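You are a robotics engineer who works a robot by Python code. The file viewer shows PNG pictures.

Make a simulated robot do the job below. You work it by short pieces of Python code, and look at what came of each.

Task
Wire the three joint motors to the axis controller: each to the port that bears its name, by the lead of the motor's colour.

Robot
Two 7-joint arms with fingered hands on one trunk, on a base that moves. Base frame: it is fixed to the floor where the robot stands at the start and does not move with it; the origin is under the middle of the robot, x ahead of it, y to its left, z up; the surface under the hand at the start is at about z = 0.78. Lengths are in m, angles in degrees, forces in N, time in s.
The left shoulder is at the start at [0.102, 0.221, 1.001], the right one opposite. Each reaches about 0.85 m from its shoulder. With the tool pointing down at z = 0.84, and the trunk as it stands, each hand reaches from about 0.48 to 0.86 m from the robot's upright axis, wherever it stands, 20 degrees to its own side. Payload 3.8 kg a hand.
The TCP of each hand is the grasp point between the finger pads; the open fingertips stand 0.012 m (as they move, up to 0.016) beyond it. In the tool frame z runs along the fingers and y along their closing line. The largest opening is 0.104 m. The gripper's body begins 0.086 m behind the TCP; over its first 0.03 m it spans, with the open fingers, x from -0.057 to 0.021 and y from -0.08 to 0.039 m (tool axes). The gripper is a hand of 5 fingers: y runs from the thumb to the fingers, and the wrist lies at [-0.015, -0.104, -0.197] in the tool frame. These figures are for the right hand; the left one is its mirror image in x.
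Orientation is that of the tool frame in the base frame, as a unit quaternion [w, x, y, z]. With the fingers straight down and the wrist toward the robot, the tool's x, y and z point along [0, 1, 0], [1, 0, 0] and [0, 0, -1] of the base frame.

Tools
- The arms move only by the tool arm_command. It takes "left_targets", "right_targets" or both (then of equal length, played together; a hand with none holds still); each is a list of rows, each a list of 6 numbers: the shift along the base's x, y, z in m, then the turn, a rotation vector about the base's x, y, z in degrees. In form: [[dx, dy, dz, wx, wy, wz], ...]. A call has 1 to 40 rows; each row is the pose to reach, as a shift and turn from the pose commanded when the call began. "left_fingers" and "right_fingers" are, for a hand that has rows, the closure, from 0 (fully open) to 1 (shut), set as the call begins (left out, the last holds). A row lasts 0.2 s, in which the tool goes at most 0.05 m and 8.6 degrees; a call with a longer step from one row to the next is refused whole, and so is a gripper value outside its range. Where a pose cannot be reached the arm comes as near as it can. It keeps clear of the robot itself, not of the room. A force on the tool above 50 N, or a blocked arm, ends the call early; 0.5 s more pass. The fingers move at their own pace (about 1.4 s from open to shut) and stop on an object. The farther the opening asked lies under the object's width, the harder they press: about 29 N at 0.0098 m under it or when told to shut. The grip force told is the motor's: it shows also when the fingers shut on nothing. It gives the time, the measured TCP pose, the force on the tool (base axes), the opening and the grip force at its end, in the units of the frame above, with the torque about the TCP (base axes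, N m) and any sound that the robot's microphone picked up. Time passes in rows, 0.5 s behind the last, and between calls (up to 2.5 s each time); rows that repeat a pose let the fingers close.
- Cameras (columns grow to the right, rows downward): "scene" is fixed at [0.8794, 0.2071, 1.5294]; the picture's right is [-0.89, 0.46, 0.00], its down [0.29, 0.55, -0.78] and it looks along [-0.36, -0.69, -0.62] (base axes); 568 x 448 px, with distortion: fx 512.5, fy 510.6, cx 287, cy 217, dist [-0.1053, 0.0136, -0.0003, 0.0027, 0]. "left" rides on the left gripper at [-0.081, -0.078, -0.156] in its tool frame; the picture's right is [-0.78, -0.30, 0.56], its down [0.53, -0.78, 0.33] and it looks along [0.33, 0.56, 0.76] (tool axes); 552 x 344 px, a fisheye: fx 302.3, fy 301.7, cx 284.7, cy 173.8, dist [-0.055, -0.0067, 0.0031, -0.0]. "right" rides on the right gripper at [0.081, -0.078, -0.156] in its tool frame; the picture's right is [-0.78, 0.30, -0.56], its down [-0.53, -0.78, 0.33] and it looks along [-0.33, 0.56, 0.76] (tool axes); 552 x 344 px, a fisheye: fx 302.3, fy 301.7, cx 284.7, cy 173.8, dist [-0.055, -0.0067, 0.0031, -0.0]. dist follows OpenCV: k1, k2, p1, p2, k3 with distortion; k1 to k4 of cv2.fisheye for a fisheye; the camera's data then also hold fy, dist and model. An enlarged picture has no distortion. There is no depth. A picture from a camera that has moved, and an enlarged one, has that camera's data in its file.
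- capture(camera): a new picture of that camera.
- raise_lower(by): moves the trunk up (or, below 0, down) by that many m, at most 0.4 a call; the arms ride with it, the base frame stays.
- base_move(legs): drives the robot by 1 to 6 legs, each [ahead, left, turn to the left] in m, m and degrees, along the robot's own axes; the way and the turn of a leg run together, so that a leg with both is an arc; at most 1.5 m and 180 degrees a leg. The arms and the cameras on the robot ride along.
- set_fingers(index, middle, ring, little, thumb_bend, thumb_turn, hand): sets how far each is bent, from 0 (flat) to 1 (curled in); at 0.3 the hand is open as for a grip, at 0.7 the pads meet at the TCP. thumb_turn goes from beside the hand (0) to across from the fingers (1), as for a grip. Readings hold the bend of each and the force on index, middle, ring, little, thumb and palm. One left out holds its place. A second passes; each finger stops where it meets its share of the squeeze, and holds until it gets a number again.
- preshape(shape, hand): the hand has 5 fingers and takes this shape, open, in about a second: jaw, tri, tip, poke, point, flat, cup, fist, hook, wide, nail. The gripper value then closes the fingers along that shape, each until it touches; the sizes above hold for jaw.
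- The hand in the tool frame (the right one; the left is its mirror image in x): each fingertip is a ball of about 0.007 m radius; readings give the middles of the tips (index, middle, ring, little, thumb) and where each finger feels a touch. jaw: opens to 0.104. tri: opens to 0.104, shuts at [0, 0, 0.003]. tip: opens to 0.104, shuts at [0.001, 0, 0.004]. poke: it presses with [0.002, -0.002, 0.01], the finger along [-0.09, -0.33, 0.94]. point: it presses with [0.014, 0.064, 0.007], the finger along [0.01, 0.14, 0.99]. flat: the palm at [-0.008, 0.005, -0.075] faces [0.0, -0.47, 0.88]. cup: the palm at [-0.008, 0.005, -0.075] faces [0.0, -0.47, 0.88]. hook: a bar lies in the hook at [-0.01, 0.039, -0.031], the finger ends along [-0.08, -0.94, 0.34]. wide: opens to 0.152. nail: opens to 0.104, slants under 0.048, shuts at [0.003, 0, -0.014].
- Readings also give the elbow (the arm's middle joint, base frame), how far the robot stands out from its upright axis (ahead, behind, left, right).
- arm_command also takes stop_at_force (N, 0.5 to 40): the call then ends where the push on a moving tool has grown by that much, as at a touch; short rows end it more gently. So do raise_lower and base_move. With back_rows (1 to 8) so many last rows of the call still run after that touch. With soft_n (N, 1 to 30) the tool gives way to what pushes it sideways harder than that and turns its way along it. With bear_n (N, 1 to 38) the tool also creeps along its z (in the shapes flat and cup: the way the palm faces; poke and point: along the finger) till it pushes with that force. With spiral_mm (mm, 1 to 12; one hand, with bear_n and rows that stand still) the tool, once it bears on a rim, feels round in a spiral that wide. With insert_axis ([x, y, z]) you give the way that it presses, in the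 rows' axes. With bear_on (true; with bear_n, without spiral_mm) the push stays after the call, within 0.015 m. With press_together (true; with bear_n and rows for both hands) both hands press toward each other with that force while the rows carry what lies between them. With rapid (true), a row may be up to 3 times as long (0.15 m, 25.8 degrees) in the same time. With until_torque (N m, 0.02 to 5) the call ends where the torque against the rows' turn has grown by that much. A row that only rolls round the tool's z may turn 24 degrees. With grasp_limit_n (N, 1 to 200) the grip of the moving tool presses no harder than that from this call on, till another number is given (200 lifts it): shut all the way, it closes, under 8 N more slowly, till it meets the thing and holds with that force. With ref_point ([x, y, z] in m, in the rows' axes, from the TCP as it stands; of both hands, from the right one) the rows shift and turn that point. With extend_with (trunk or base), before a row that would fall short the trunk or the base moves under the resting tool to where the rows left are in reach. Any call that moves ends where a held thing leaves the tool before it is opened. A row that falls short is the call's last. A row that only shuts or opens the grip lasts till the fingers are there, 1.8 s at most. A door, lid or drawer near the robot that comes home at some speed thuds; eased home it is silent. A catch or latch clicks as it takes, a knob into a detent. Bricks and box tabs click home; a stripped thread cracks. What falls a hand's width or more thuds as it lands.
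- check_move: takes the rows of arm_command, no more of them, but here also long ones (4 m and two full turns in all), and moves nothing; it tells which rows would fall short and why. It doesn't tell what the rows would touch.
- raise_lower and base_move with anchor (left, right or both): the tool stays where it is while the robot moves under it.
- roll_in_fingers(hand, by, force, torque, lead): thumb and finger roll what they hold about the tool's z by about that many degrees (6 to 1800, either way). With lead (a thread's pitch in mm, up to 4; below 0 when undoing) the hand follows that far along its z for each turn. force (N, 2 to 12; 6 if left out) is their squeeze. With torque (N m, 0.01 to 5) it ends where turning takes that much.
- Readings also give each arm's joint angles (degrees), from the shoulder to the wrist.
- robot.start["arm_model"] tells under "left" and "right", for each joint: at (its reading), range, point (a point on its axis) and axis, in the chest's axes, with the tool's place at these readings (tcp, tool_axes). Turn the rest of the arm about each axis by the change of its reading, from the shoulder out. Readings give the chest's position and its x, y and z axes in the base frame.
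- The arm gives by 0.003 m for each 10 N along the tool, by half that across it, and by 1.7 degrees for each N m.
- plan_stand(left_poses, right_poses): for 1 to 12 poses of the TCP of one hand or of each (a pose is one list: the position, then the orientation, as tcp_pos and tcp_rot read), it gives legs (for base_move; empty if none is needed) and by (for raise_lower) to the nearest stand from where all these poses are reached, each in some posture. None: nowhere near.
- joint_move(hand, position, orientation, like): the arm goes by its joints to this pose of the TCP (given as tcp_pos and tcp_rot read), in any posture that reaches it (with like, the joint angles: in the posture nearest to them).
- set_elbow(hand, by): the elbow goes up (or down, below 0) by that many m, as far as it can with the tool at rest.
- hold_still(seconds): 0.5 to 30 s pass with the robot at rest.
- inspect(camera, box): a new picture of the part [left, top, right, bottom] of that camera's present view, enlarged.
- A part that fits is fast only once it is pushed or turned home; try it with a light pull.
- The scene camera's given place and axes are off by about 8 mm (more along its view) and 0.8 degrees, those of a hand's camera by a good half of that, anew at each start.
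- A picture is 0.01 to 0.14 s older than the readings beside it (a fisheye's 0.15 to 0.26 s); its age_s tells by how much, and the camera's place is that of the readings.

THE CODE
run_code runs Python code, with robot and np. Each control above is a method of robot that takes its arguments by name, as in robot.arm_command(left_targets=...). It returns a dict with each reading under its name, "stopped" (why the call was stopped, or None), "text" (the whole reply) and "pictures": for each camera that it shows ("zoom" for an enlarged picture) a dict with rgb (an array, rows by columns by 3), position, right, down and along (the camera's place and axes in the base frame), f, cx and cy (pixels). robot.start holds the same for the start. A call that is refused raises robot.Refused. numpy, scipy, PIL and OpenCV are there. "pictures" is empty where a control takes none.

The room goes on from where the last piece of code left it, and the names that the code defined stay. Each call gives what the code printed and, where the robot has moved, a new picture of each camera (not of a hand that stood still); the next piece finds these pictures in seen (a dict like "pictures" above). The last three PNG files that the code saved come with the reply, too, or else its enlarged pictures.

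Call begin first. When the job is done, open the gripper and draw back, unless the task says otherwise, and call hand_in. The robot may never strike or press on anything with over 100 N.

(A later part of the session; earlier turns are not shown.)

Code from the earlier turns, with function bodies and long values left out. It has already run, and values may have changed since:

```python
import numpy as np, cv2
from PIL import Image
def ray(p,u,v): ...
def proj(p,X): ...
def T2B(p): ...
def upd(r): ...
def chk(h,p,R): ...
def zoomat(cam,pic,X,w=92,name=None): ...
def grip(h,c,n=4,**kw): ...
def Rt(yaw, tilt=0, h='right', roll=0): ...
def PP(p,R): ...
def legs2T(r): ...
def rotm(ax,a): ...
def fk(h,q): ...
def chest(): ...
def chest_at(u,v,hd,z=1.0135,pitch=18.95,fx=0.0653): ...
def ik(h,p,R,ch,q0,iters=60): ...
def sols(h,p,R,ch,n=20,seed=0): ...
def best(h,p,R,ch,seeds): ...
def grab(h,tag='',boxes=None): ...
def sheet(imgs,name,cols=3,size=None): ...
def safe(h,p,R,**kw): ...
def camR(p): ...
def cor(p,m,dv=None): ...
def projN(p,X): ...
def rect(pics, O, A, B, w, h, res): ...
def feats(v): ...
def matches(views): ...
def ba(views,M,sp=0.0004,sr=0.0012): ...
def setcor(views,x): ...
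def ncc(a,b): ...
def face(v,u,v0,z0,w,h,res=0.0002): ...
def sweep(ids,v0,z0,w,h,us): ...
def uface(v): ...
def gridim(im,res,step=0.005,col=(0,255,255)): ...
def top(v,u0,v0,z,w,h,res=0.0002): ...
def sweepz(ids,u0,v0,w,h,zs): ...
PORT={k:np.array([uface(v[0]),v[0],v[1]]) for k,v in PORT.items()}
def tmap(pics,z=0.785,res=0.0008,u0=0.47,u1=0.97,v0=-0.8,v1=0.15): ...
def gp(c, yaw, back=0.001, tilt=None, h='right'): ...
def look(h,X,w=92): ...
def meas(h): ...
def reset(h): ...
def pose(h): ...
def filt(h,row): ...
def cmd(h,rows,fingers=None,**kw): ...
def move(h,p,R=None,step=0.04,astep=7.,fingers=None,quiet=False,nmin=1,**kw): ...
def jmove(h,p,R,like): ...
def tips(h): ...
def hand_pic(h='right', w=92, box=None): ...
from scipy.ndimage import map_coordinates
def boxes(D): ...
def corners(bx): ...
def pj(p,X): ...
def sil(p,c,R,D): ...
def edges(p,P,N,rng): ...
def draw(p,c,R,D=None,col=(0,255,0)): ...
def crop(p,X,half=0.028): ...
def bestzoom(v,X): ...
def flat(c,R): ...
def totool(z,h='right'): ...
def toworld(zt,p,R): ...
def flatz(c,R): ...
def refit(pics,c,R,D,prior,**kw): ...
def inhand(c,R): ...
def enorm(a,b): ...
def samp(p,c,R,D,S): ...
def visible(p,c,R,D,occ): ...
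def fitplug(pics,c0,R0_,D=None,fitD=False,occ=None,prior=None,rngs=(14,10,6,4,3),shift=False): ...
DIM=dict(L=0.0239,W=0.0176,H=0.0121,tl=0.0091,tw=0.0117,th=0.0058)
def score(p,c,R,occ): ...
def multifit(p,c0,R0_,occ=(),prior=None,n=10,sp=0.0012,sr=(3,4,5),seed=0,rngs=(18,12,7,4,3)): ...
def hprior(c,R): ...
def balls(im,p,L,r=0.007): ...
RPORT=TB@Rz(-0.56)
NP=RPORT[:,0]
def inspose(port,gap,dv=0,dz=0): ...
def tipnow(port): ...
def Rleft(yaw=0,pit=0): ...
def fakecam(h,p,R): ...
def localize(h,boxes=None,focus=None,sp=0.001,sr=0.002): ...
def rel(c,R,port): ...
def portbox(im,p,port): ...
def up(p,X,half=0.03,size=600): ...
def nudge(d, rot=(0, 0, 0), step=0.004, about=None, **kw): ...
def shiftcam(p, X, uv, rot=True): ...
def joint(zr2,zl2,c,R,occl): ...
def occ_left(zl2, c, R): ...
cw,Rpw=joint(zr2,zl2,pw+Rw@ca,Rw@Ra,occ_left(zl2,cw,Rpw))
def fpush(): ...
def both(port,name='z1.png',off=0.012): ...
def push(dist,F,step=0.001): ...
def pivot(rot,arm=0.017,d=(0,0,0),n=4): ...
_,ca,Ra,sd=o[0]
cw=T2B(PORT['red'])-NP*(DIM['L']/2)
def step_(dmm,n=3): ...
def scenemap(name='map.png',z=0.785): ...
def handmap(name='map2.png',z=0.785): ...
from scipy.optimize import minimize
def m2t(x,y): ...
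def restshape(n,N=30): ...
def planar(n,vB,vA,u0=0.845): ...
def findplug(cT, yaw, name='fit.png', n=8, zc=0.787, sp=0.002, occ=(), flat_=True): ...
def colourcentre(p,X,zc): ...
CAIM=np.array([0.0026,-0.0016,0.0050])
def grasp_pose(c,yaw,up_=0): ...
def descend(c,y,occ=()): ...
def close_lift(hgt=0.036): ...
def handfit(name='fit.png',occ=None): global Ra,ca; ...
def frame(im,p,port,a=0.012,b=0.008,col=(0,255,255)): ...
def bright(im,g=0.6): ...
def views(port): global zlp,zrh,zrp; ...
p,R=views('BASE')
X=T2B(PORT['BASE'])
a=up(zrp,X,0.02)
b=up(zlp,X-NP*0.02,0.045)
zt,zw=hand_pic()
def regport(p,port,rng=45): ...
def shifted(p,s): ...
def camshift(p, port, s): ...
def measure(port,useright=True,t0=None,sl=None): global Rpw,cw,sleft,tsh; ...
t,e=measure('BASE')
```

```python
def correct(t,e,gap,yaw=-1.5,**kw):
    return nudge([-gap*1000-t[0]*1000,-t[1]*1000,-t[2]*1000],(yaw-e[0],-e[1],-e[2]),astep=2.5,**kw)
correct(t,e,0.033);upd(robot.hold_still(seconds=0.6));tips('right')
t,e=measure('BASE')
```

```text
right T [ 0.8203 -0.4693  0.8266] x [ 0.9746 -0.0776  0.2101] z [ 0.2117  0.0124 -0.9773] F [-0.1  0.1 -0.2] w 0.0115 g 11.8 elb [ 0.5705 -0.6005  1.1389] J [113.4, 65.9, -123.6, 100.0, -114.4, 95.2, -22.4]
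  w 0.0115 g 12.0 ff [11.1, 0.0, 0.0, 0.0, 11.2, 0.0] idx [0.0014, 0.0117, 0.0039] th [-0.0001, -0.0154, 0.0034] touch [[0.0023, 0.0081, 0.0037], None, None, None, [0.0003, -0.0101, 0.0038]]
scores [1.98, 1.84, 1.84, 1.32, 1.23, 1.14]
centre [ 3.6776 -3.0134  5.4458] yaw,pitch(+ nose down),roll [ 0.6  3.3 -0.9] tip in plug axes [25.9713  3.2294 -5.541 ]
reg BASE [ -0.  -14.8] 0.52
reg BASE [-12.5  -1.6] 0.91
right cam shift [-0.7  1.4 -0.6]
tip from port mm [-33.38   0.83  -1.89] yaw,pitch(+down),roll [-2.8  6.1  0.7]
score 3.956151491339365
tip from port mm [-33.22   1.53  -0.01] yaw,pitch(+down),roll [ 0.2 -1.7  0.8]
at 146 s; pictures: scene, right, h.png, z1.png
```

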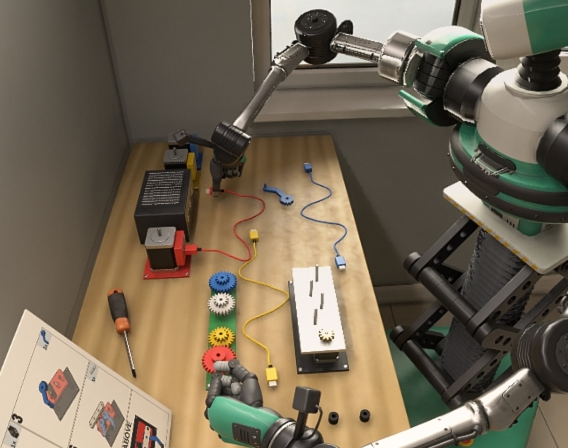

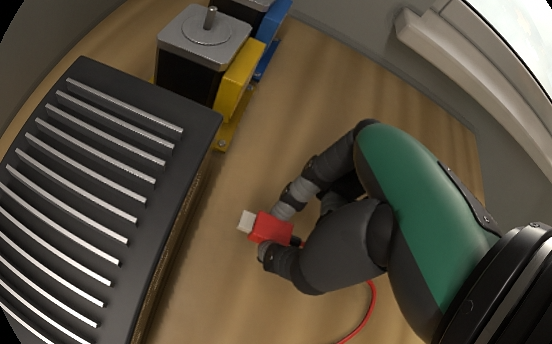

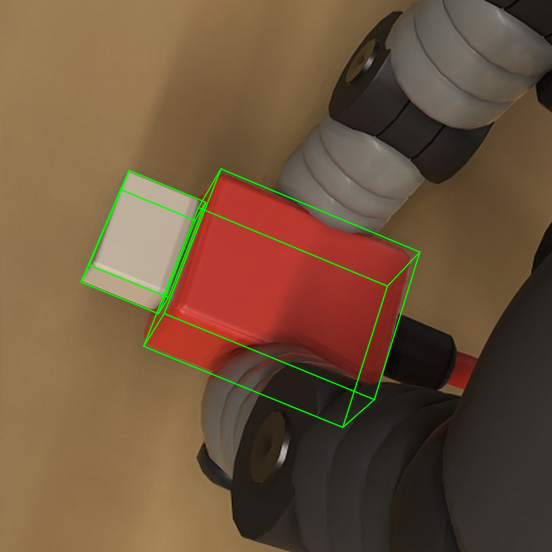

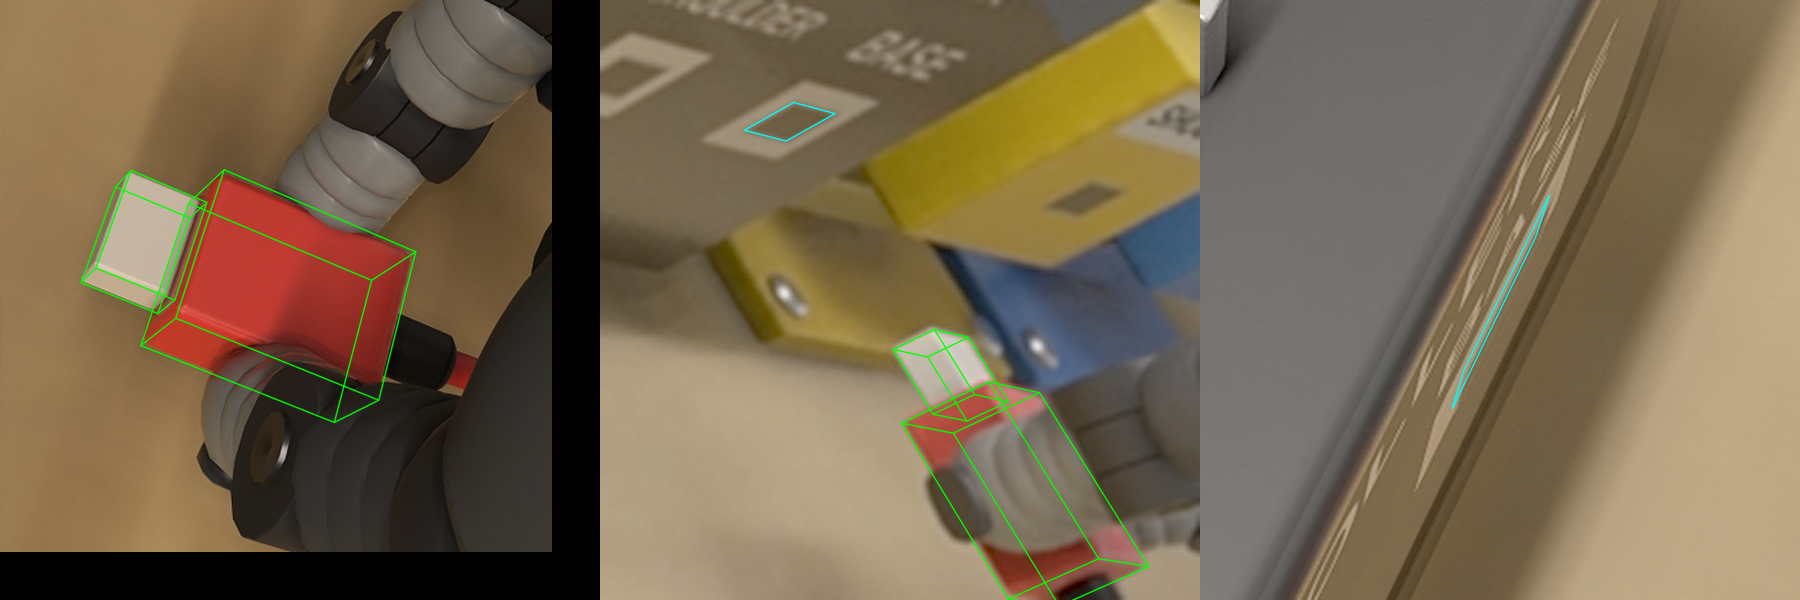

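```python
t[1]=0.0012;correct(t,e,0.005,stop_at_force=3);upd(robot.hold_still(seconds=0.6));tips('right')
def measure_near(port):
    # right camera no longer sees the port: keep its last shift, re-register the left one if the port shows
    global cw,Rpw,sleft,ca,Ra
    p0,R0_=POSE_M;ct=R0_.T@(cw-tsh-p0);Rt_=R0_.T@Rpw
    p,R=views(port);X=T2B(PORT[port])
    s=regport(shifted(zlp,sleft),port,10)+sleft;zl2=shifted(zlp,s);zr2=dict(zrh,position=zrh['position']+tsh)
    c=p+tsh+R@ct;Rp=R@Rt_;rel(c,Rp,port)
    c2,R2=joint(zr2,zl2,c+0.001*(c-zr2['position'])/0.18,Rp,occ_left(zl2,c,Rp));t,e=rel(c2,R2,port)
    b=up(zl2,(c2+X)/2,0.025);b['rgb']=bright(b['rgb'])
    sheet([draw(zr2,c2,R2),b['rgb'],portbox(draw(b,c2,R2),b,port)],'z1.png',cols=3);return t,e
Rcam=np.c_[zrh['right'],zrh['down'],zrh['along']];zt_=totool(zrh);Rw=Rcam@np.c_[zt_['right'],zt_['down'],zt_['along']].T;POSE_M=(zrh['position']-Rw@zt_['position'],Rw)
t,e=measure_near('BASE')
```

```text
right T [ 0.8487 -0.47    0.827 ] x [ 0.9776 -0.1041  0.183 ] z [ 0.1833 -0.0061 -0.983 ] F [ 0.7  0.3 -0.8] w 0.0118 g 11.3 elb [ 0.5876 -0.577   1.1388] J [111.4, 60.7, -122.2, 89.9, -111.0, 94.6, -26.4]
  w 0.0118 g 12.4 ff [11.6, 0.0, 0.1, 0.1, 11.5, 0.0] idx [0.0014, 0.0117, 0.0039] th [0.0014, -0.0155, 0.0029] touch [[0.002, 0.008, 0.0035], None, None, None, [0.0009, -0.01, 0.0034]]
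reg BASE [-0.8 -0. ] 0.44
tip from port mm [-4.99  0.27 -0.38] yaw,pitch(+down),roll [-1.5 -0.   0.1]
score 3.6477565869990602
tip from port mm [-4.6  -0.17  0.8 ] yaw,pitch(+down),roll [-2.5 -2.2  0.8]
at 149 s; pictures: scene, right, z1.png
```

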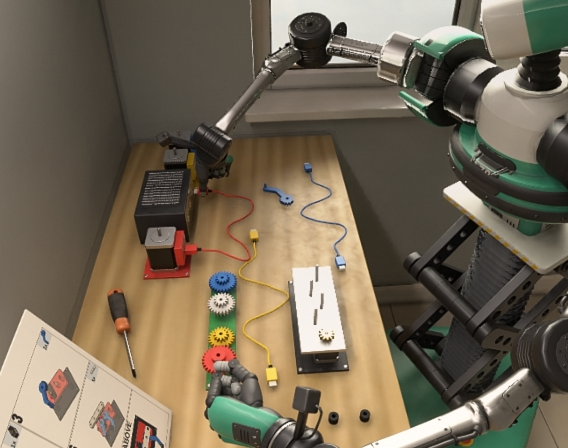

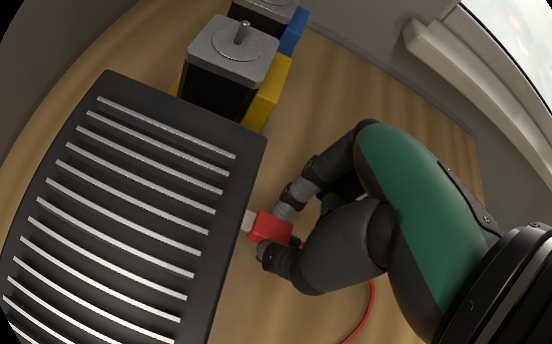

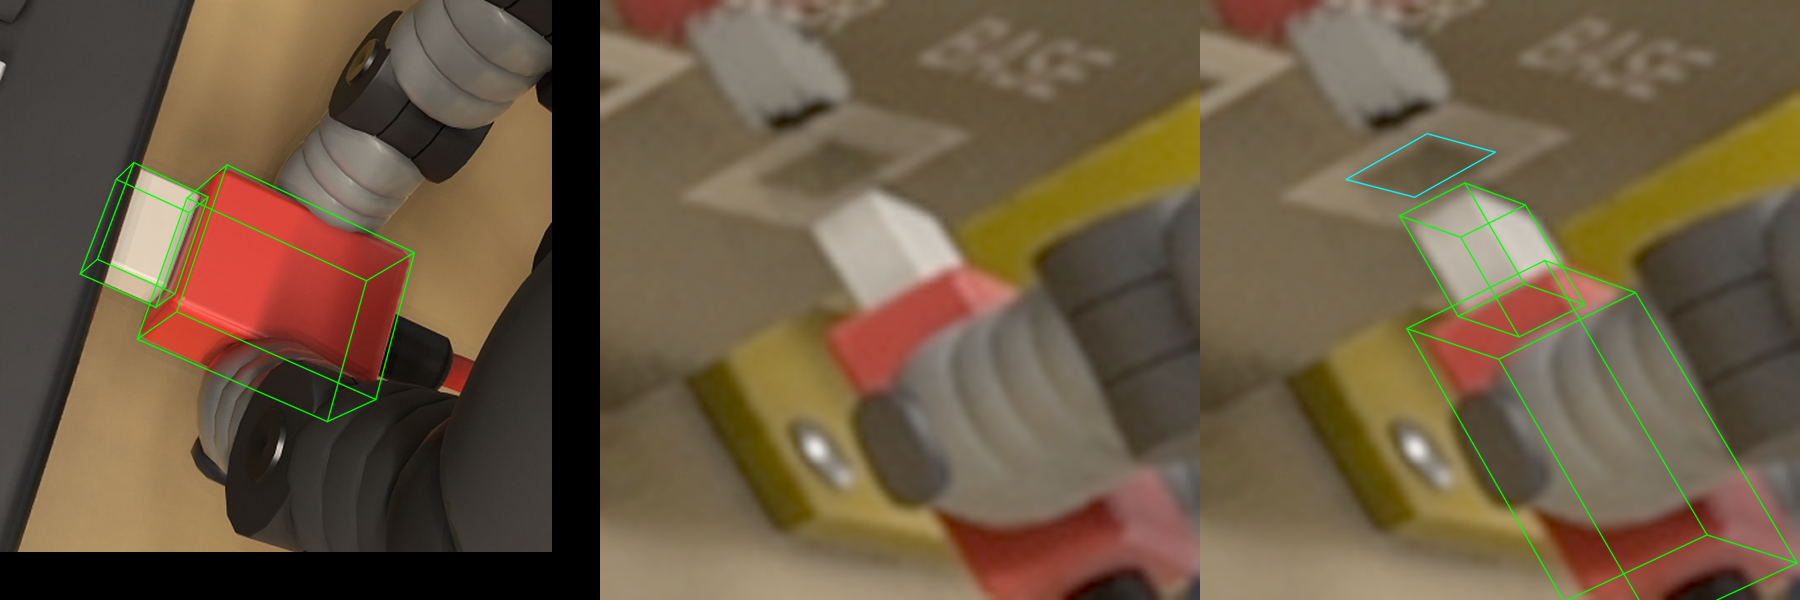

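```python
nudge([2,0,-1.1])
p_s=pose('right')[0]
r=push(0.010,4)
def sideview(port,name='z1.png',gap=None,half=0.025):
    zt,zr=hand_pic();X=T2B(PORT[port]);_,zl=look('left',X-NP*0.02,92);zl2=shifted(zl,sleft)
    b=up(zl2,X-NP*0.012,half);b['rgb']=bright(b['rgb']);ims=[zt['rgb'],b['rgb']]
    if gap is not None: ims.append(portbox(draw(b,X-NP*(DIM['L']/2+gap),RPORT),b,port))
    sheet(ims,name,cols=3);return zt
zt=sideview('BASE',gap=0.007)
```

```text
right T [ 0.8506 -0.4701  0.8258] x [ 0.9775 -0.1047  0.1831] z [ 0.1835 -0.0057 -0.983 ] F [ 0.1 -0.3  0.2] w 0.0119 g 12.1 elb [ 0.5915 -0.5776  1.1409] J [111.1, 60.3, -122.2, 89.3, -111.0, 94.3, -26.6]
STOPPED stopped in row 8 (right hand): the force on the tool changed by as much as was asked; the commanded pose now lies on the row's line, as far along as the tool got
went [ 5.6 -0.3 -0.7] F [-1.7  0.   0.8] T [-0.    0.01  0.01] []
  w 0.0119 g 11.8 ff [11.5, 0.1, 0.0, 0.1, 11.5, 0.0] idx [0.0014, 0.0117, 0.0039] th [0.0014, -0.0155, 0.0029] touch [[0.0017, 0.0075, 0.004], None, None, None, [0.0015, -0.0102, 0.0025]]
at 152 s; pictures: scene, right, z1.png
```

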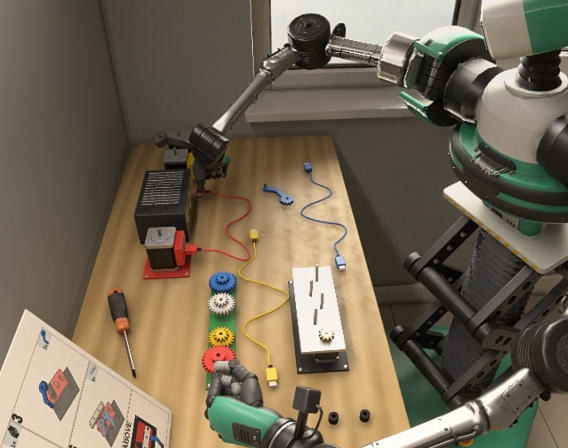

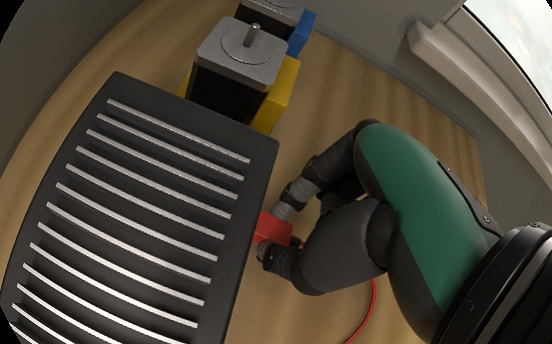

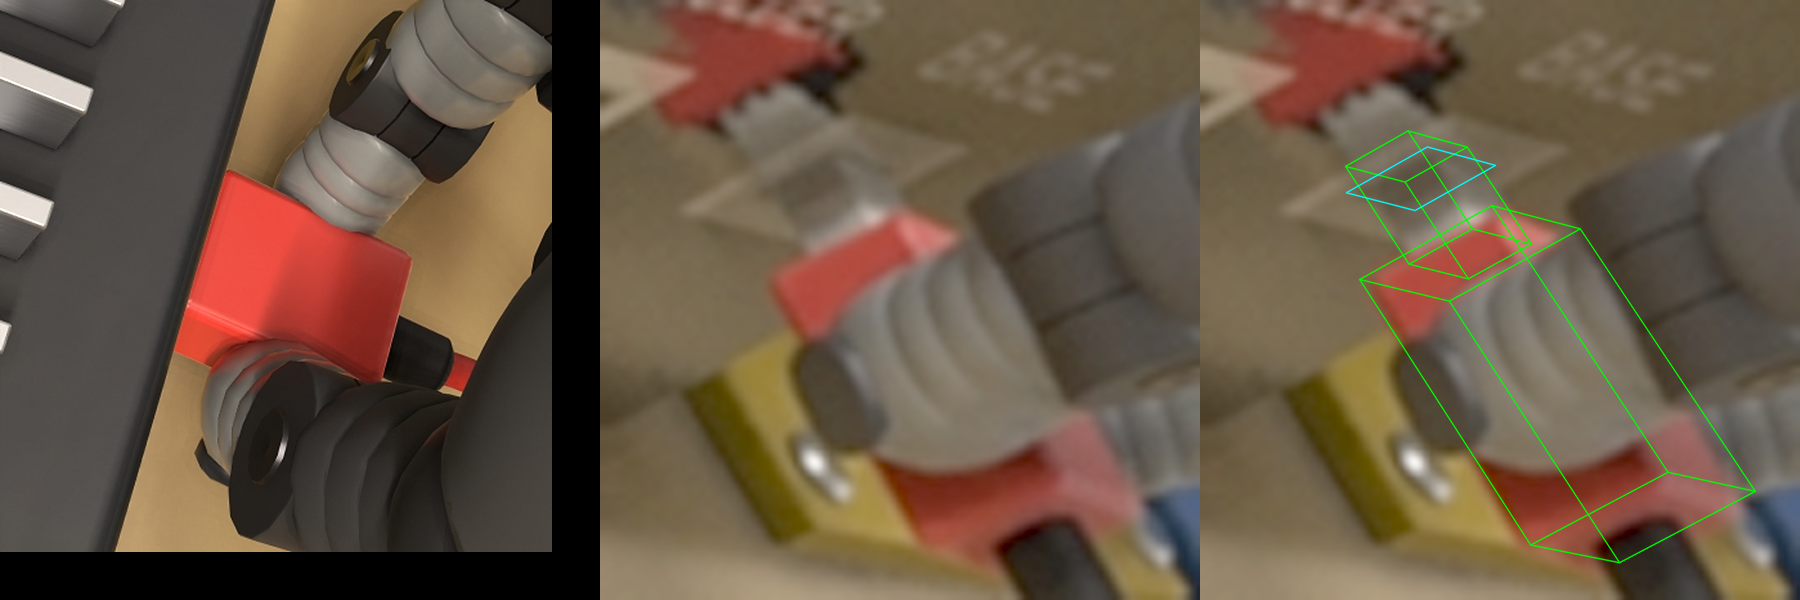

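```python
cmd('right',[[0]*6]*2,fingers=1.0,grasp_limit_n=17)
r=push(0.012,9)
zt=sideview('BASE',gap=0.003)
```

```text
STOPPED stopped in row 12 (right hand): the force on the tool changed by as much as was asked; the commanded pose now lies on the row's line, as far along as the tool got
went [11.3  1.3  0.5] F [-5.8  1.   1. ] T [ 0.03 -0.02 -0.04] []
  w 0.0107 g 16.7 ff [16.8, 0.0, 0.0, 0.0, 17.2, 0.1] idx [0.0015, 0.012, 0.0034] th [-0.0006, -0.0143, 0.0039] touch [[0.0007, 0.0082, 0.0041], None, None, None, [0.0003, -0.0111, 0.0023]]
at 156 s; pictures: scene, right, z1.png
```

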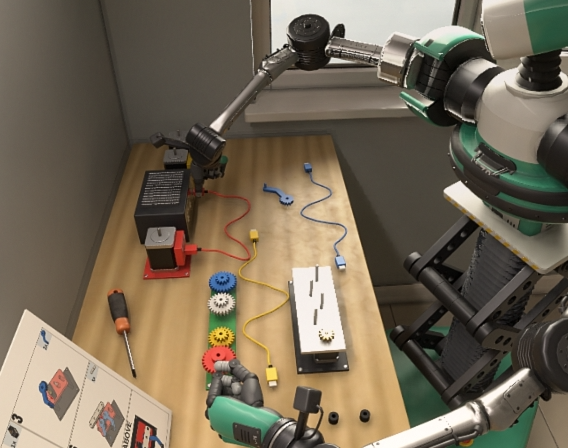

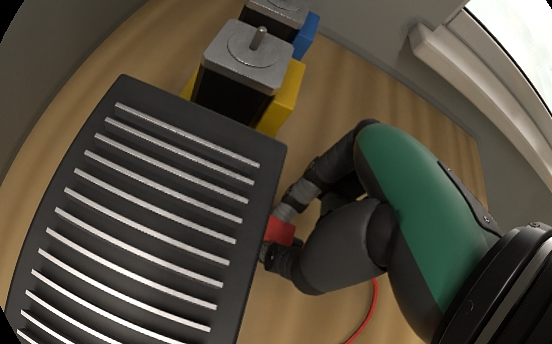

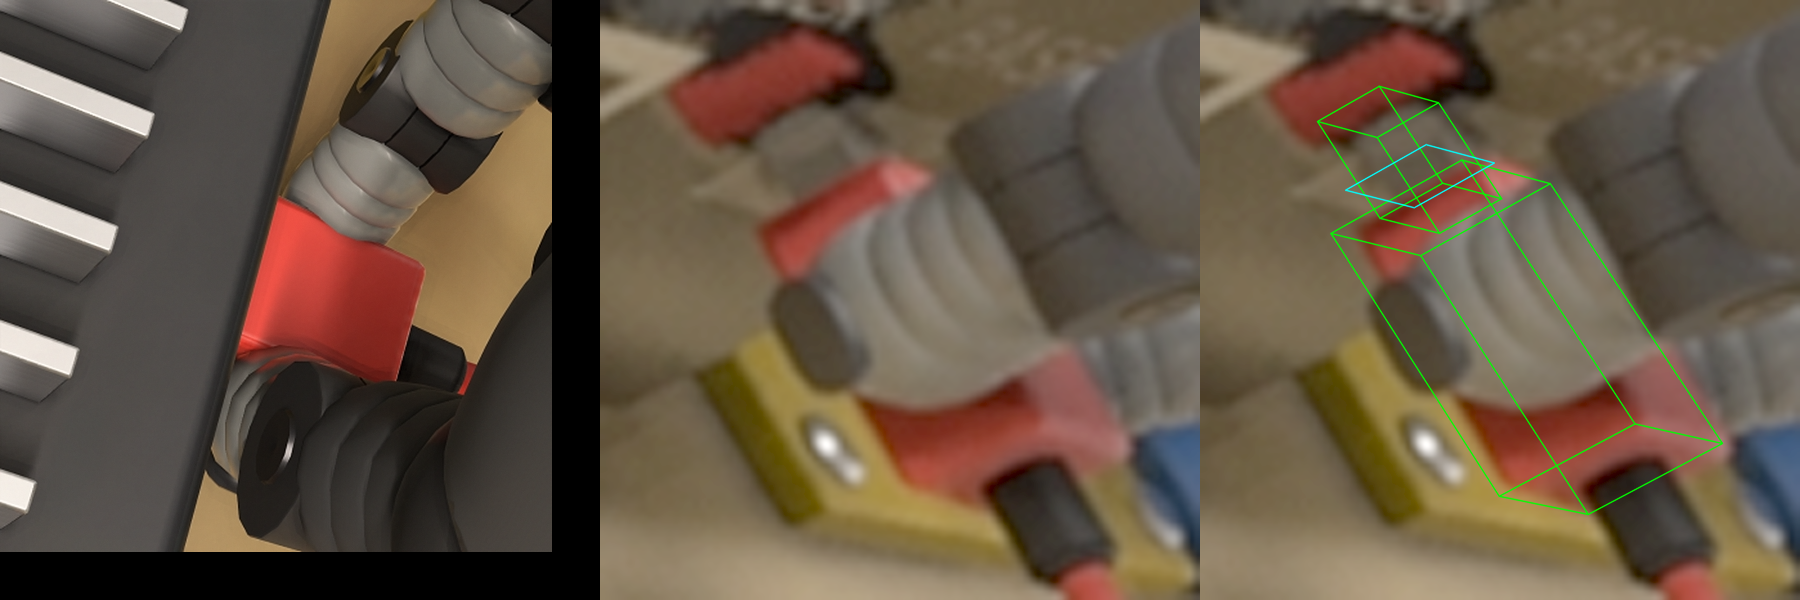

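```python
r=push(0.012,8,step=0.0008)
zt=sideview('BASE','z0.png',gap=0.0)
r=push(0.008,9,step=0.0005)
zt=sideview('BASE',gap=0.0)
```

```text
STOPPED stopped in row 13 (right hand): the force on the tool changed by as much as was asked; the commanded pose now lies on the row's line, as far along as the tool got
went [15.2  0.1  0.1] F [-6.2  0.1 -1. ] T [-0.02  0.02  0.03] []
  w 0.0104 g 17.3 ff [16.4, 0.0, 0.0, 0.0, 16.2, 0.1] idx [0.0015, 0.012, 0.0034] th [-0.0004, -0.0155, 0.0033] touch [[0.0007, 0.0083, 0.0035], None, None, None, [-0.0011, -0.0101, 0.002]]
STOPPED stopped in row 5 (right hand): the force on the tool changed by as much as was asked; the commanded pose now lies on the row's line, as far along as the tool got
went [14.8  0.5 -0.3] F [-2.5 -0.  -0.3] T [0.01 0.   0.14] []
  w 0.0112 g 17.1 ff [16.5, 0.0, 0.0, 0.0, 16.4, 0.0] idx [0.0015, 0.012, 0.0034] th [0.0003, -0.0145, 0.0032] touch [[0.0013, 0.0078, 0.004], None, None, None, [0.0009, -0.0104, 0.0034]]
at 161 s; pictures: scene, right, z0.png, z1.png
```

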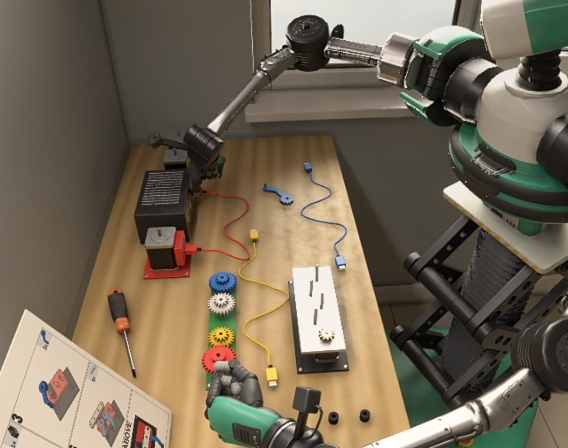

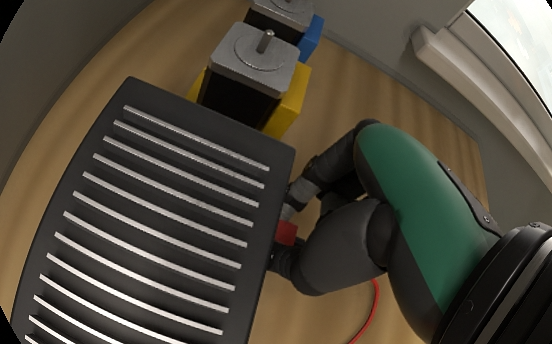

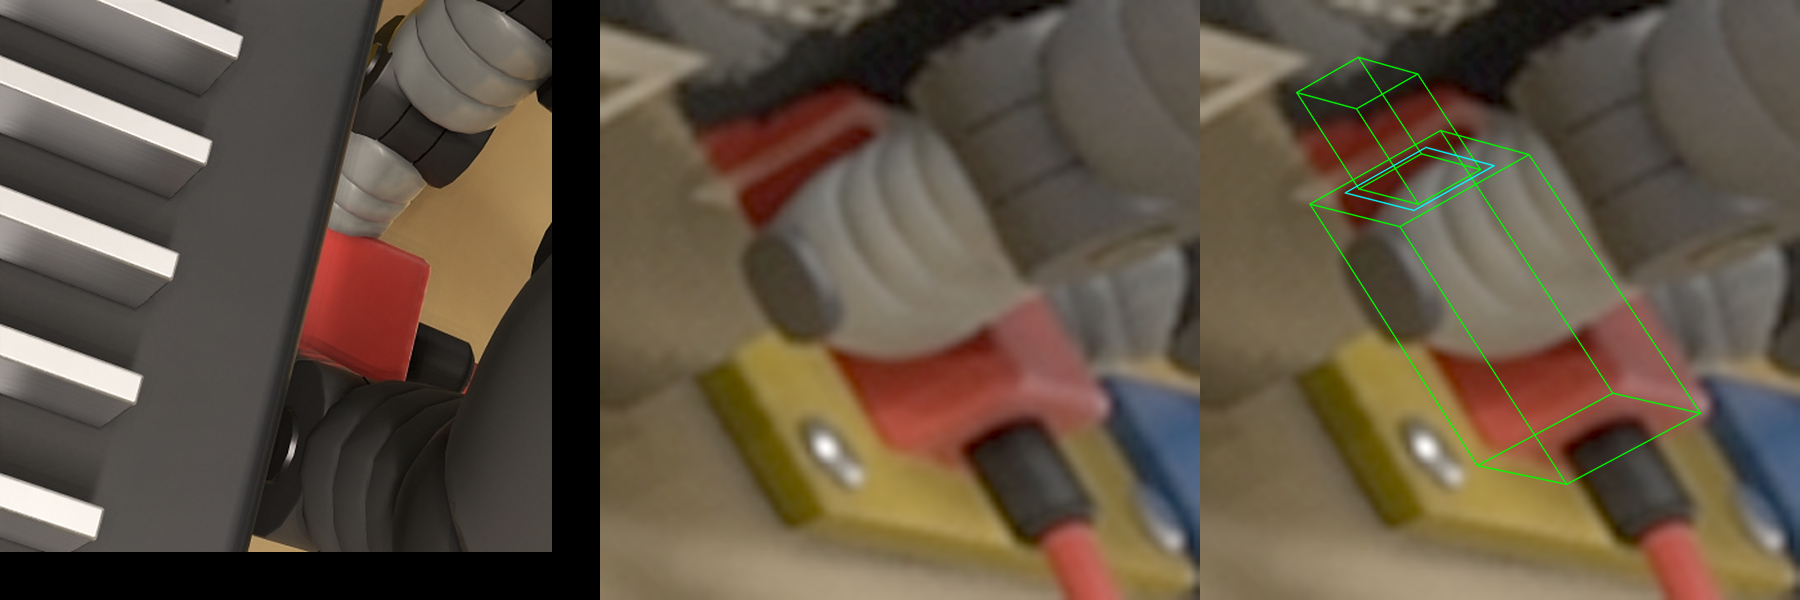

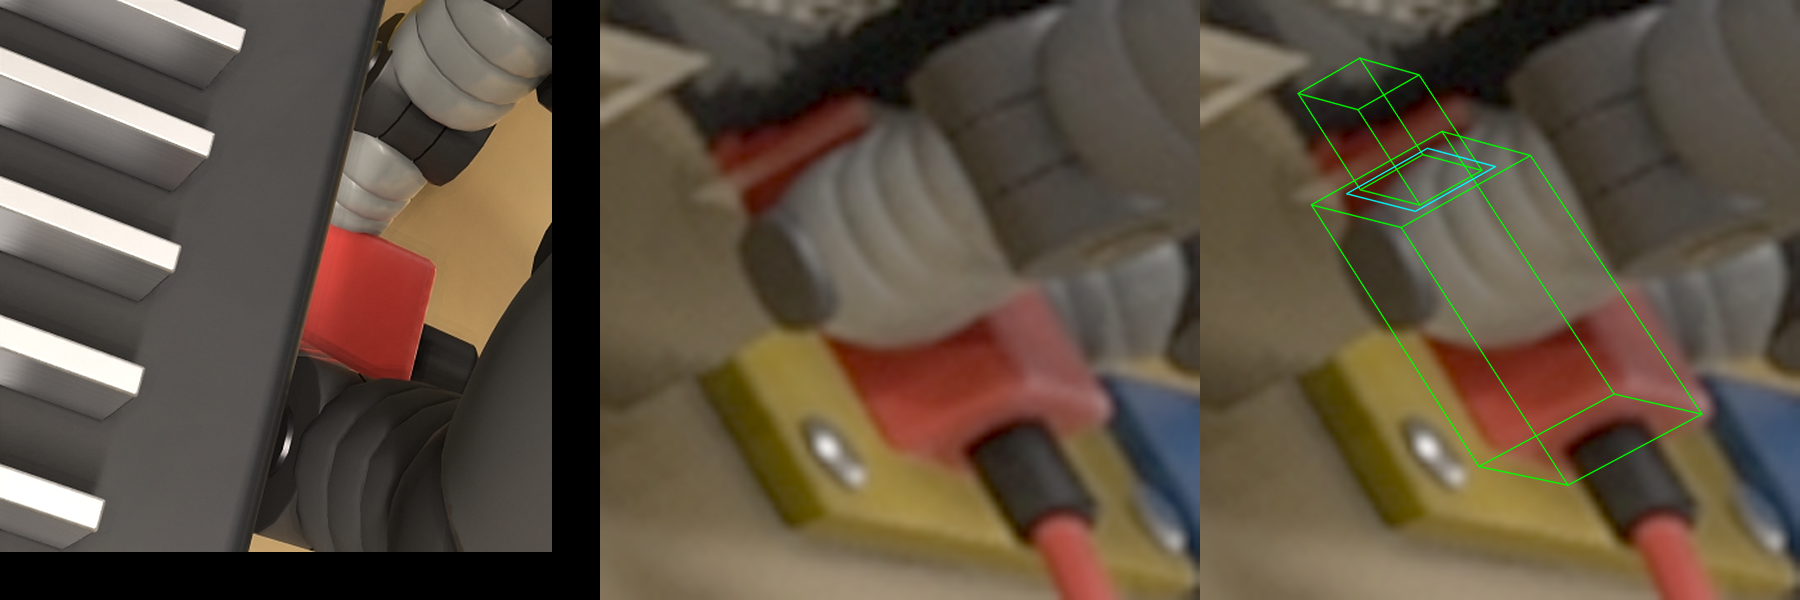

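```python
def pulltest(port,Fmax=1.8):
    for k in range(10):
        step_([-0.8,0,0],4)
        if fpush()[0]>Fmax: break
    sideview(port,'z0.png',gap=0.0)
    step_([2.0,0,0],4)
def release(port,c=0.72):
    cmd('right',[[0]*6]*4,fingers=c);tips('right');print(fpush())
    p,R=pose('right');move('right',p-NP*0.004+[0,0,0.022],R,step=0.005,stop_at_force=5)
    p,R=pose('right');move('right',p-NP*0.04+[0,0,0.06],R,step=0.02)
    upd(robot.hold_still(seconds=0.5))
    X=T2B(PORT[port]);_,zl=look('left',X-NP*0.02,92);b=up(zl,X-NP*0.012,0.035);b['rgb']=bright(b['rgb'])
    _,zr=look('right',X-NP*0.012,92);sheet([bright(zr['rgb']),b['rgb']],'z1.png',cols=2)
pulltest('BASE');release('BASE')
```

```text
went [14.2  1.4 -1.3] F [-5.4  1.6  0. ]
went [13.8  1.4 -1.4] F [-3.4  1.5 -0.6]
went [13.7  1.5 -1.5] F [-1.2  0.3  0.5]
went [13.7  1.5 -1.6] F [-2.4  1.2  1.2]
went [12.6  0.6  0.5] F [ 0.1  0.9 -1. ]
went [12.4  0.4  0.6] F [ 1.8  1.3 -1.2]
went [13.1  0.9  0.4] F [ 3.8  2.  -0.2]
went [13.6  1.1  0.2] F [1.2 0.8 2.3]
  w 0.026 g 0.0 ff [0.0, 0.1, 0.1, 0.0, 0.0, 0.0] idx [0.0006, 0.0223, 0.0042] th [0.0001, -0.0222, 0.0031] touch [[0.0026, 0.0084, 0.004], None, None, None, [0.0035, -0.0102, 0.0033]]
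[ 0.4  0.6 -0.7]
right T [ 0.8596 -0.4694  0.8476] x [ 0.9777 -0.1026  0.1833] z [ 0.1831 -0.0122 -0.983 ] F [ 0.2  0.1 -0.2] w 0.026 g 0.0 elb [ 0.5908 -0.573   1.1426] J [112.4, 60.2, -120.4, 88.1, -110.8, 96.8, -29.0]
right T [ 0.8192 -0.4695  0.9079] x [ 0.9776 -0.1028  0.1839] z [ 0.1836 -0.0115 -0.9829] F [ 0.  -0.3  0.4] w 0.026 g 0.1 elb [ 0.5675 -0.6093  1.1528] J [119.8, 68.0, -117.6, 101.2, -110.8, 107.3, -27.9]
at 173 s; pictures: scene, right, z0.png, z1.png
```

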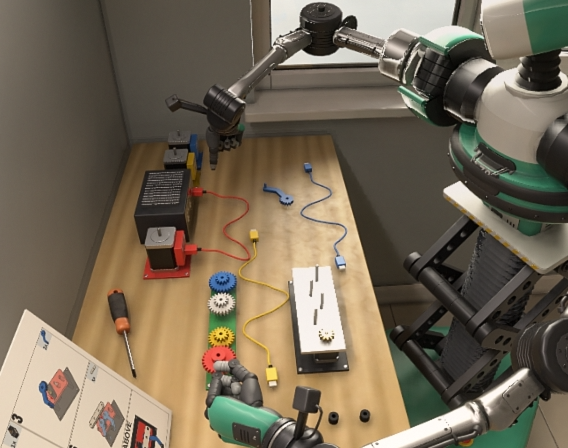

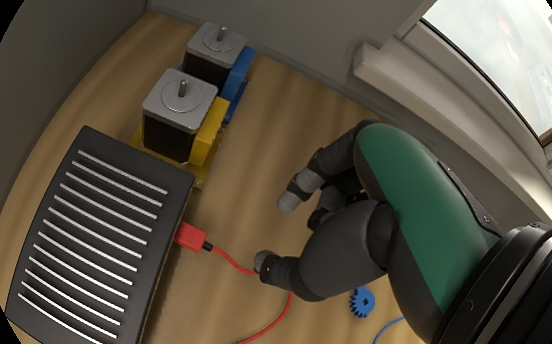

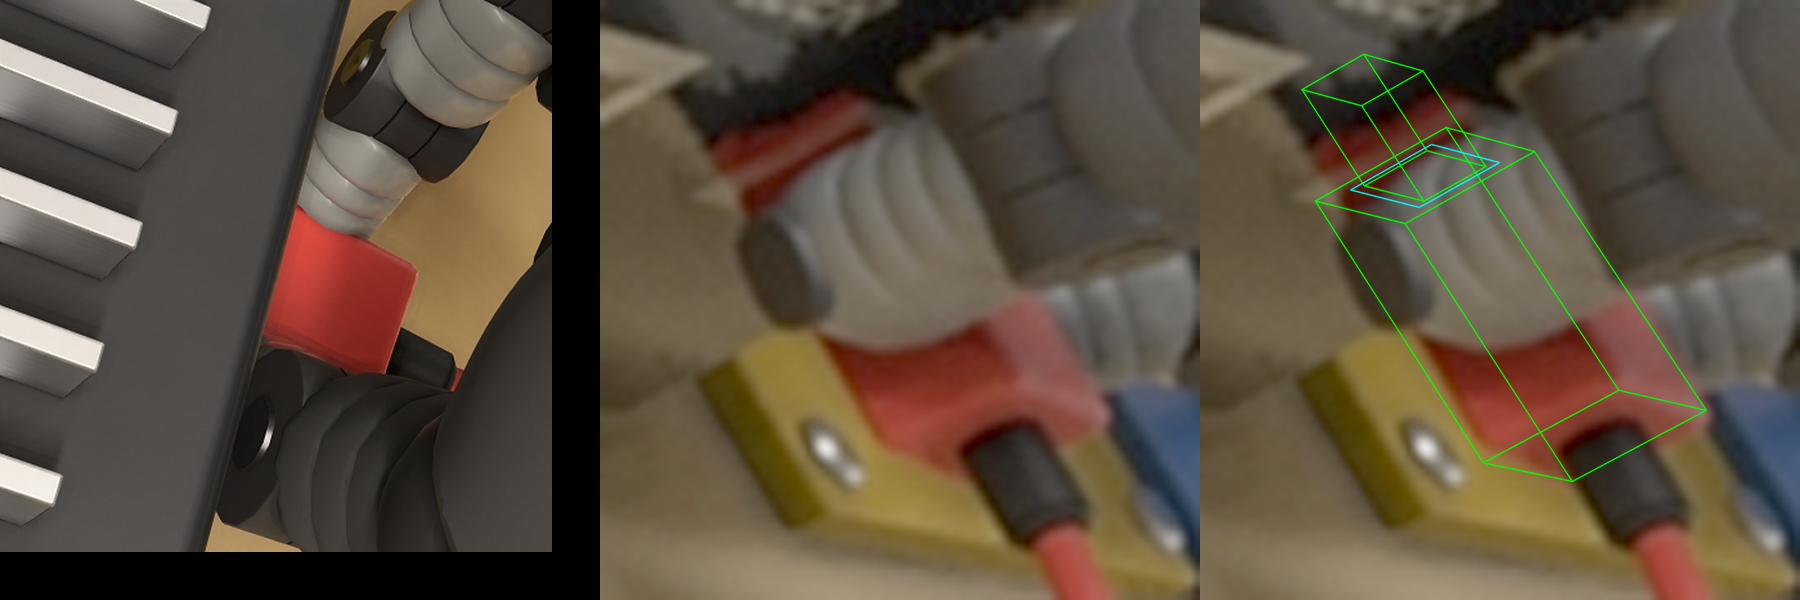

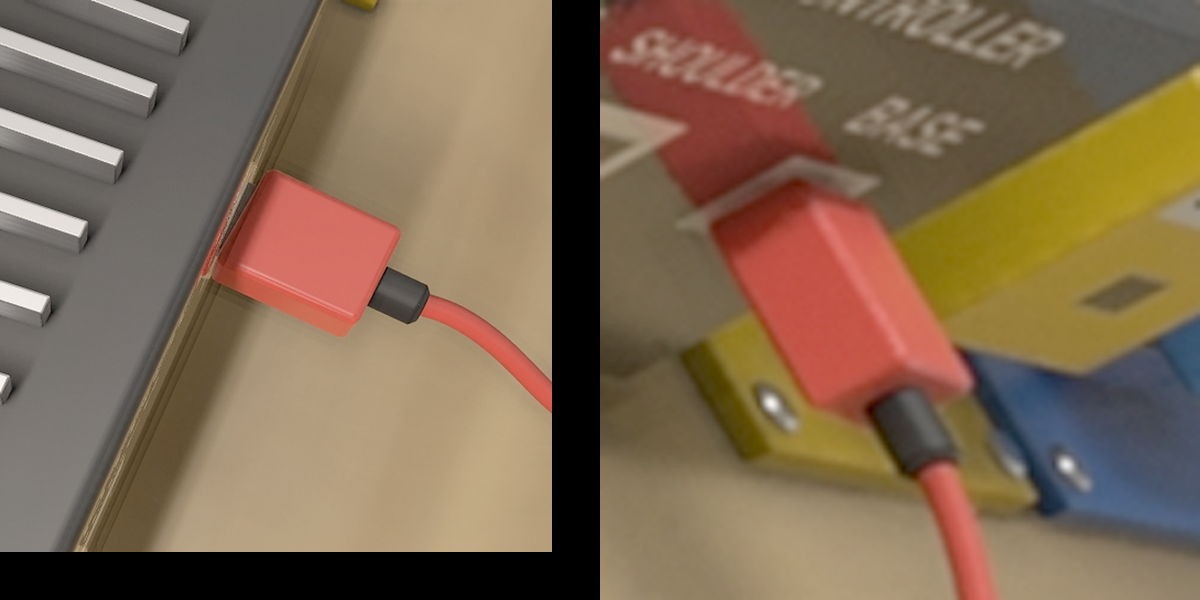

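```python
HUE='yellow'
safe('right',T2B([0.76,-0.38,0.92]),Rt(-140,15))
p,R=grasp_pose(T2B([0.738,-0.3316,0.787]),-177,0.10);safe('right',p,R)
p,R=grasp_pose(T2B([0.738,-0.3316,0.787]),-177,0.05);safe('right',p,R,step=0.02)
upd(robot.hold_still(seconds=0.5))
c,y=findplug([0.738,-0.3316,0.787],-177)
ps=scenemap();vm=handmap()
```

```text
right T [ 0.7595 -0.3797  0.9212] x [ 0.6189 -0.7399  0.2635] z [ 0.1733 -0.1986 -0.9646] F [-0.   0.9  0.5] w 0.026 g 0.1 elb [ 0.6113 -0.5218  1.1801] J [119.1, 48.7, -118.8, 90.0, -76.9, 115.8, 24.9]
right T [ 0.7367 -0.3281  0.8907] x [ 0.0462 -0.9659  0.2548] z [ 0.0124 -0.2545 -0.967 ] F [-0.5 -0.2  0.2] w 0.026 g 0.1 elb [ 0.6217 -0.4928  1.1597] J [111.0, 43.2, -115.6, 76.4, -56.8, 108.8, 55.9]
right T [ 0.7365 -0.3278  0.8412] x [ 0.0526 -0.9639  0.261 ] z [ 0.0139 -0.2607 -0.9653] F [ 0.2  0.1 -0.3] w 0.026 g 0.0 elb [ 0.6267 -0.4872  1.1337] J [105.8, 41.6, -116.6, 74.4, -59.4, 104.4, 53.8]
scores [1.85, 1.85, 1.85, 1.85, 1.85, 1.0, 0.93, 0.91]
plug [ 0.738  -0.3323  0.7873] yaw -176.5 pitch,roll [-1.6  0. ]
at 178 s; pictures: scene, right, fit.png, map.png, map2.png
```

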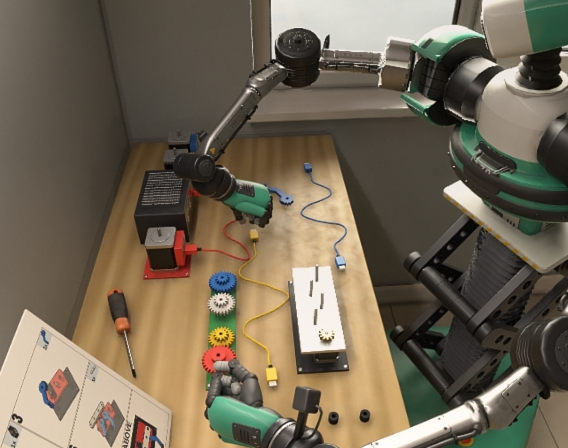

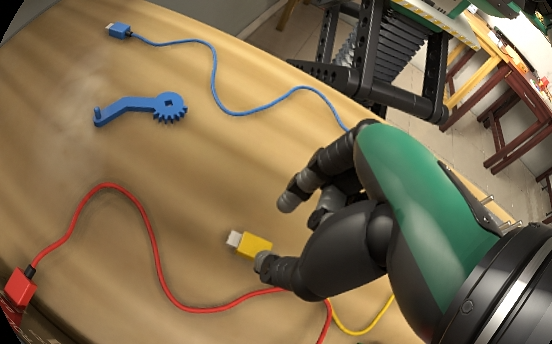

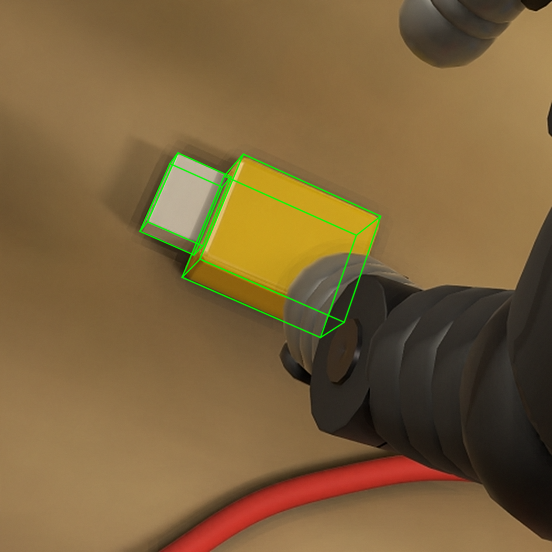

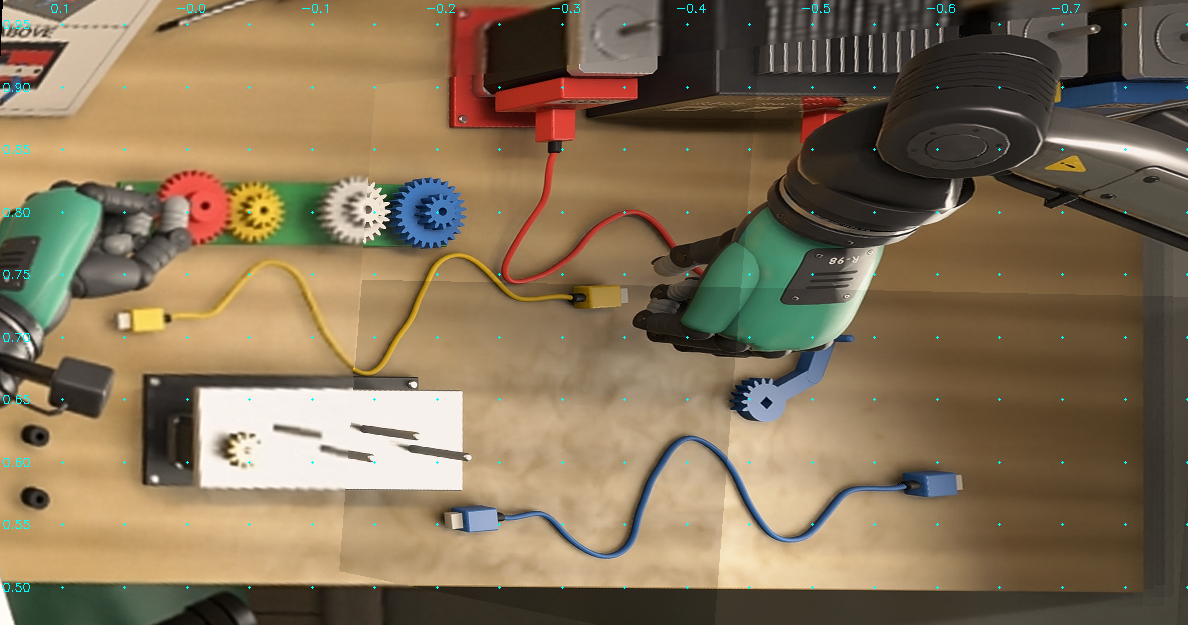

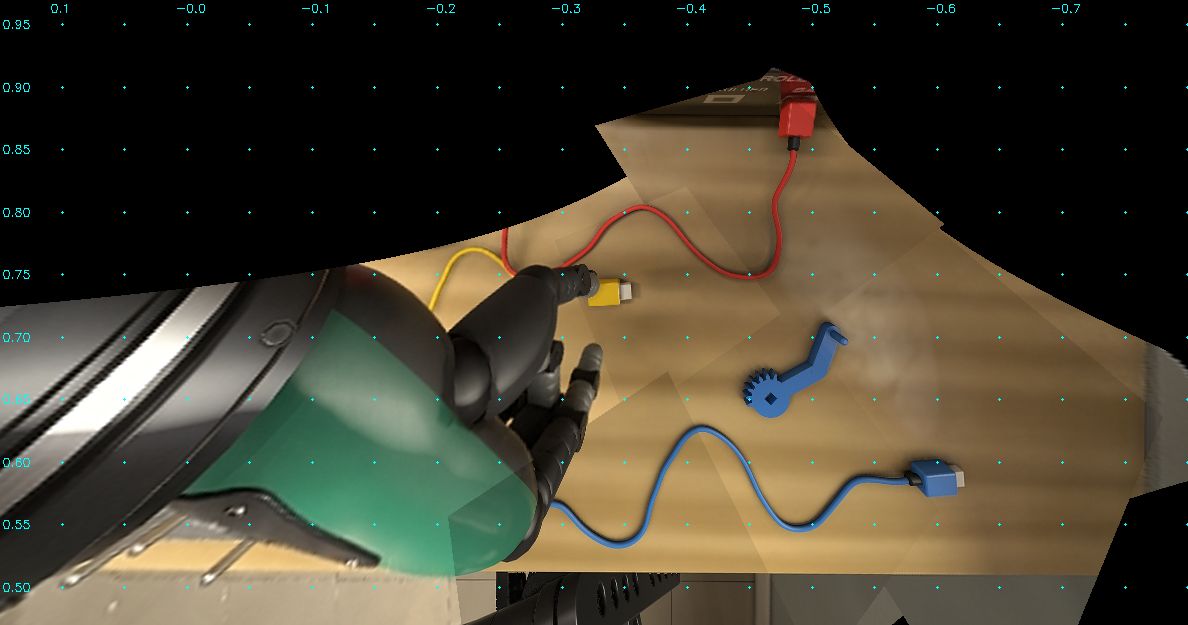

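```python
cmd('right',[[0]*6]*2,fingers=0.68)
cb,Rb=descend(c,y)
def close_lift(hgt=0.036):
    cmd('right',[[0,0,0.0003,0,0,0]]*4,fingers=1.0,grasp_limit_n=6)
    cmd('right',[[0,0,0,0,0,0]]*3,fingers=1.0,grasp_limit_n=12);tips('right')
    p,R=pose('right');move('right',p+[0,0,hgt],R,step=0.008);tips('right')
    return handfit('h.png')
if np.linalg.norm(cb-CAIM)<0.003: close_lift(0.04)
```

```text
right T [ 0.736  -0.3288  0.8067] x [ 0.0605 -0.9642  0.258 ] z [ 0.0155 -0.2576 -0.9661] F [-0.2  0.4  0.6] w 0.0294 g 0.0 elb [ 0.6286 -0.4792  1.1162] J [101.9, 40.2, -116.9, 72.1, -60.9, 101.2, 51.7]
scores [2.22, 2.22, 2.22, 2.22, 2.22]
centre [ 3.5374 -1.7494  9.0211] yaw,pitch(+ nose down),roll [-0.1 -1.7  0.6] tip in plug axes [26.78    1.7279 -7.1849]
shift [ 0.4284 -1.8395  0.    ] -0.07392023111924573
STOPPED stopped in row 4 (right hand): the force on the tool changed by as much as was asked; the commanded pose now lies on the row's line, as far along as the tool got
right T [ 0.7374 -0.3298  0.7932] x [ 0.0552 -0.9656  0.2542] z [ 0.0107 -0.254  -0.9671] F [ 0.3 -0.7  0.1] w 0.0335 g 0.0 elb [ 0.6293 -0.4778  1.1123] J [101.9, 39.3, -119.3, 70.8, -59.8, 99.4, 50.6]
  w 0.0335 g 0.0 ff [0.4, 0.0, 0.0, 0.0, 0.0, 0.1] idx [-0.0003, 0.0235, 0.004] th [-0.0001, -0.0247, 0.0021] touch [[-0.0047, 0.0249, 0.0119], None, None, None, None]
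scores [2.21, 2.21, 2.21, 2.21]
centre [ 2.6247 -1.0202  5.7564] yaw,pitch(+ nose down),roll [ 0.2 -1.4  0.5] tip in plug axes [25.061   1.095  -4.3825]
  w 0.012 g 12.0 ff [11.4, 0.0, 0.0, 0.0, 11.4, 0.0] idx [0.0002, 0.0106, 0.004] th [0.0009, -0.016, 0.0033] touch [[0.0018, 0.0068, 0.0045], None, None, None, [0.0015, -0.012, 0.0029]]
right T [ 0.7364 -0.3306  0.8338] x [ 0.0545 -0.9657  0.254 ] z [ 0.0115 -0.2537 -0.9672] F [-0.6  0.5  0.2] w 0.0119 g 12.5 elb [ 0.6279 -0.485   1.1344] J [106.0, 41.6, -117.9, 74.2, -58.9, 103.1, 52.8]
  w 0.0119 g 12.5 ff [11.4, 0.1, 0.0, 0.0, 11.3, 0.0] idx [0.0002, 0.0106, 0.004] th [0.0009, -0.016, 0.0033] touch [[0.0013, 0.0067, 0.0042], None, None, None, [0.0009, -0.0107, 0.0033]]
scores [1.99, 1.99, 1.31, 1.31, 1.31, 1.3]
centre [ 2.2808 -3.6566  5.1954] yaw,pitch(+ nose down),roll [ 1.7 -2.5  1.8] tip in plug axes [24.5661  4.2999 -3.5275]
at 189 s; pictures: scene, right, fit.png, h.png
```

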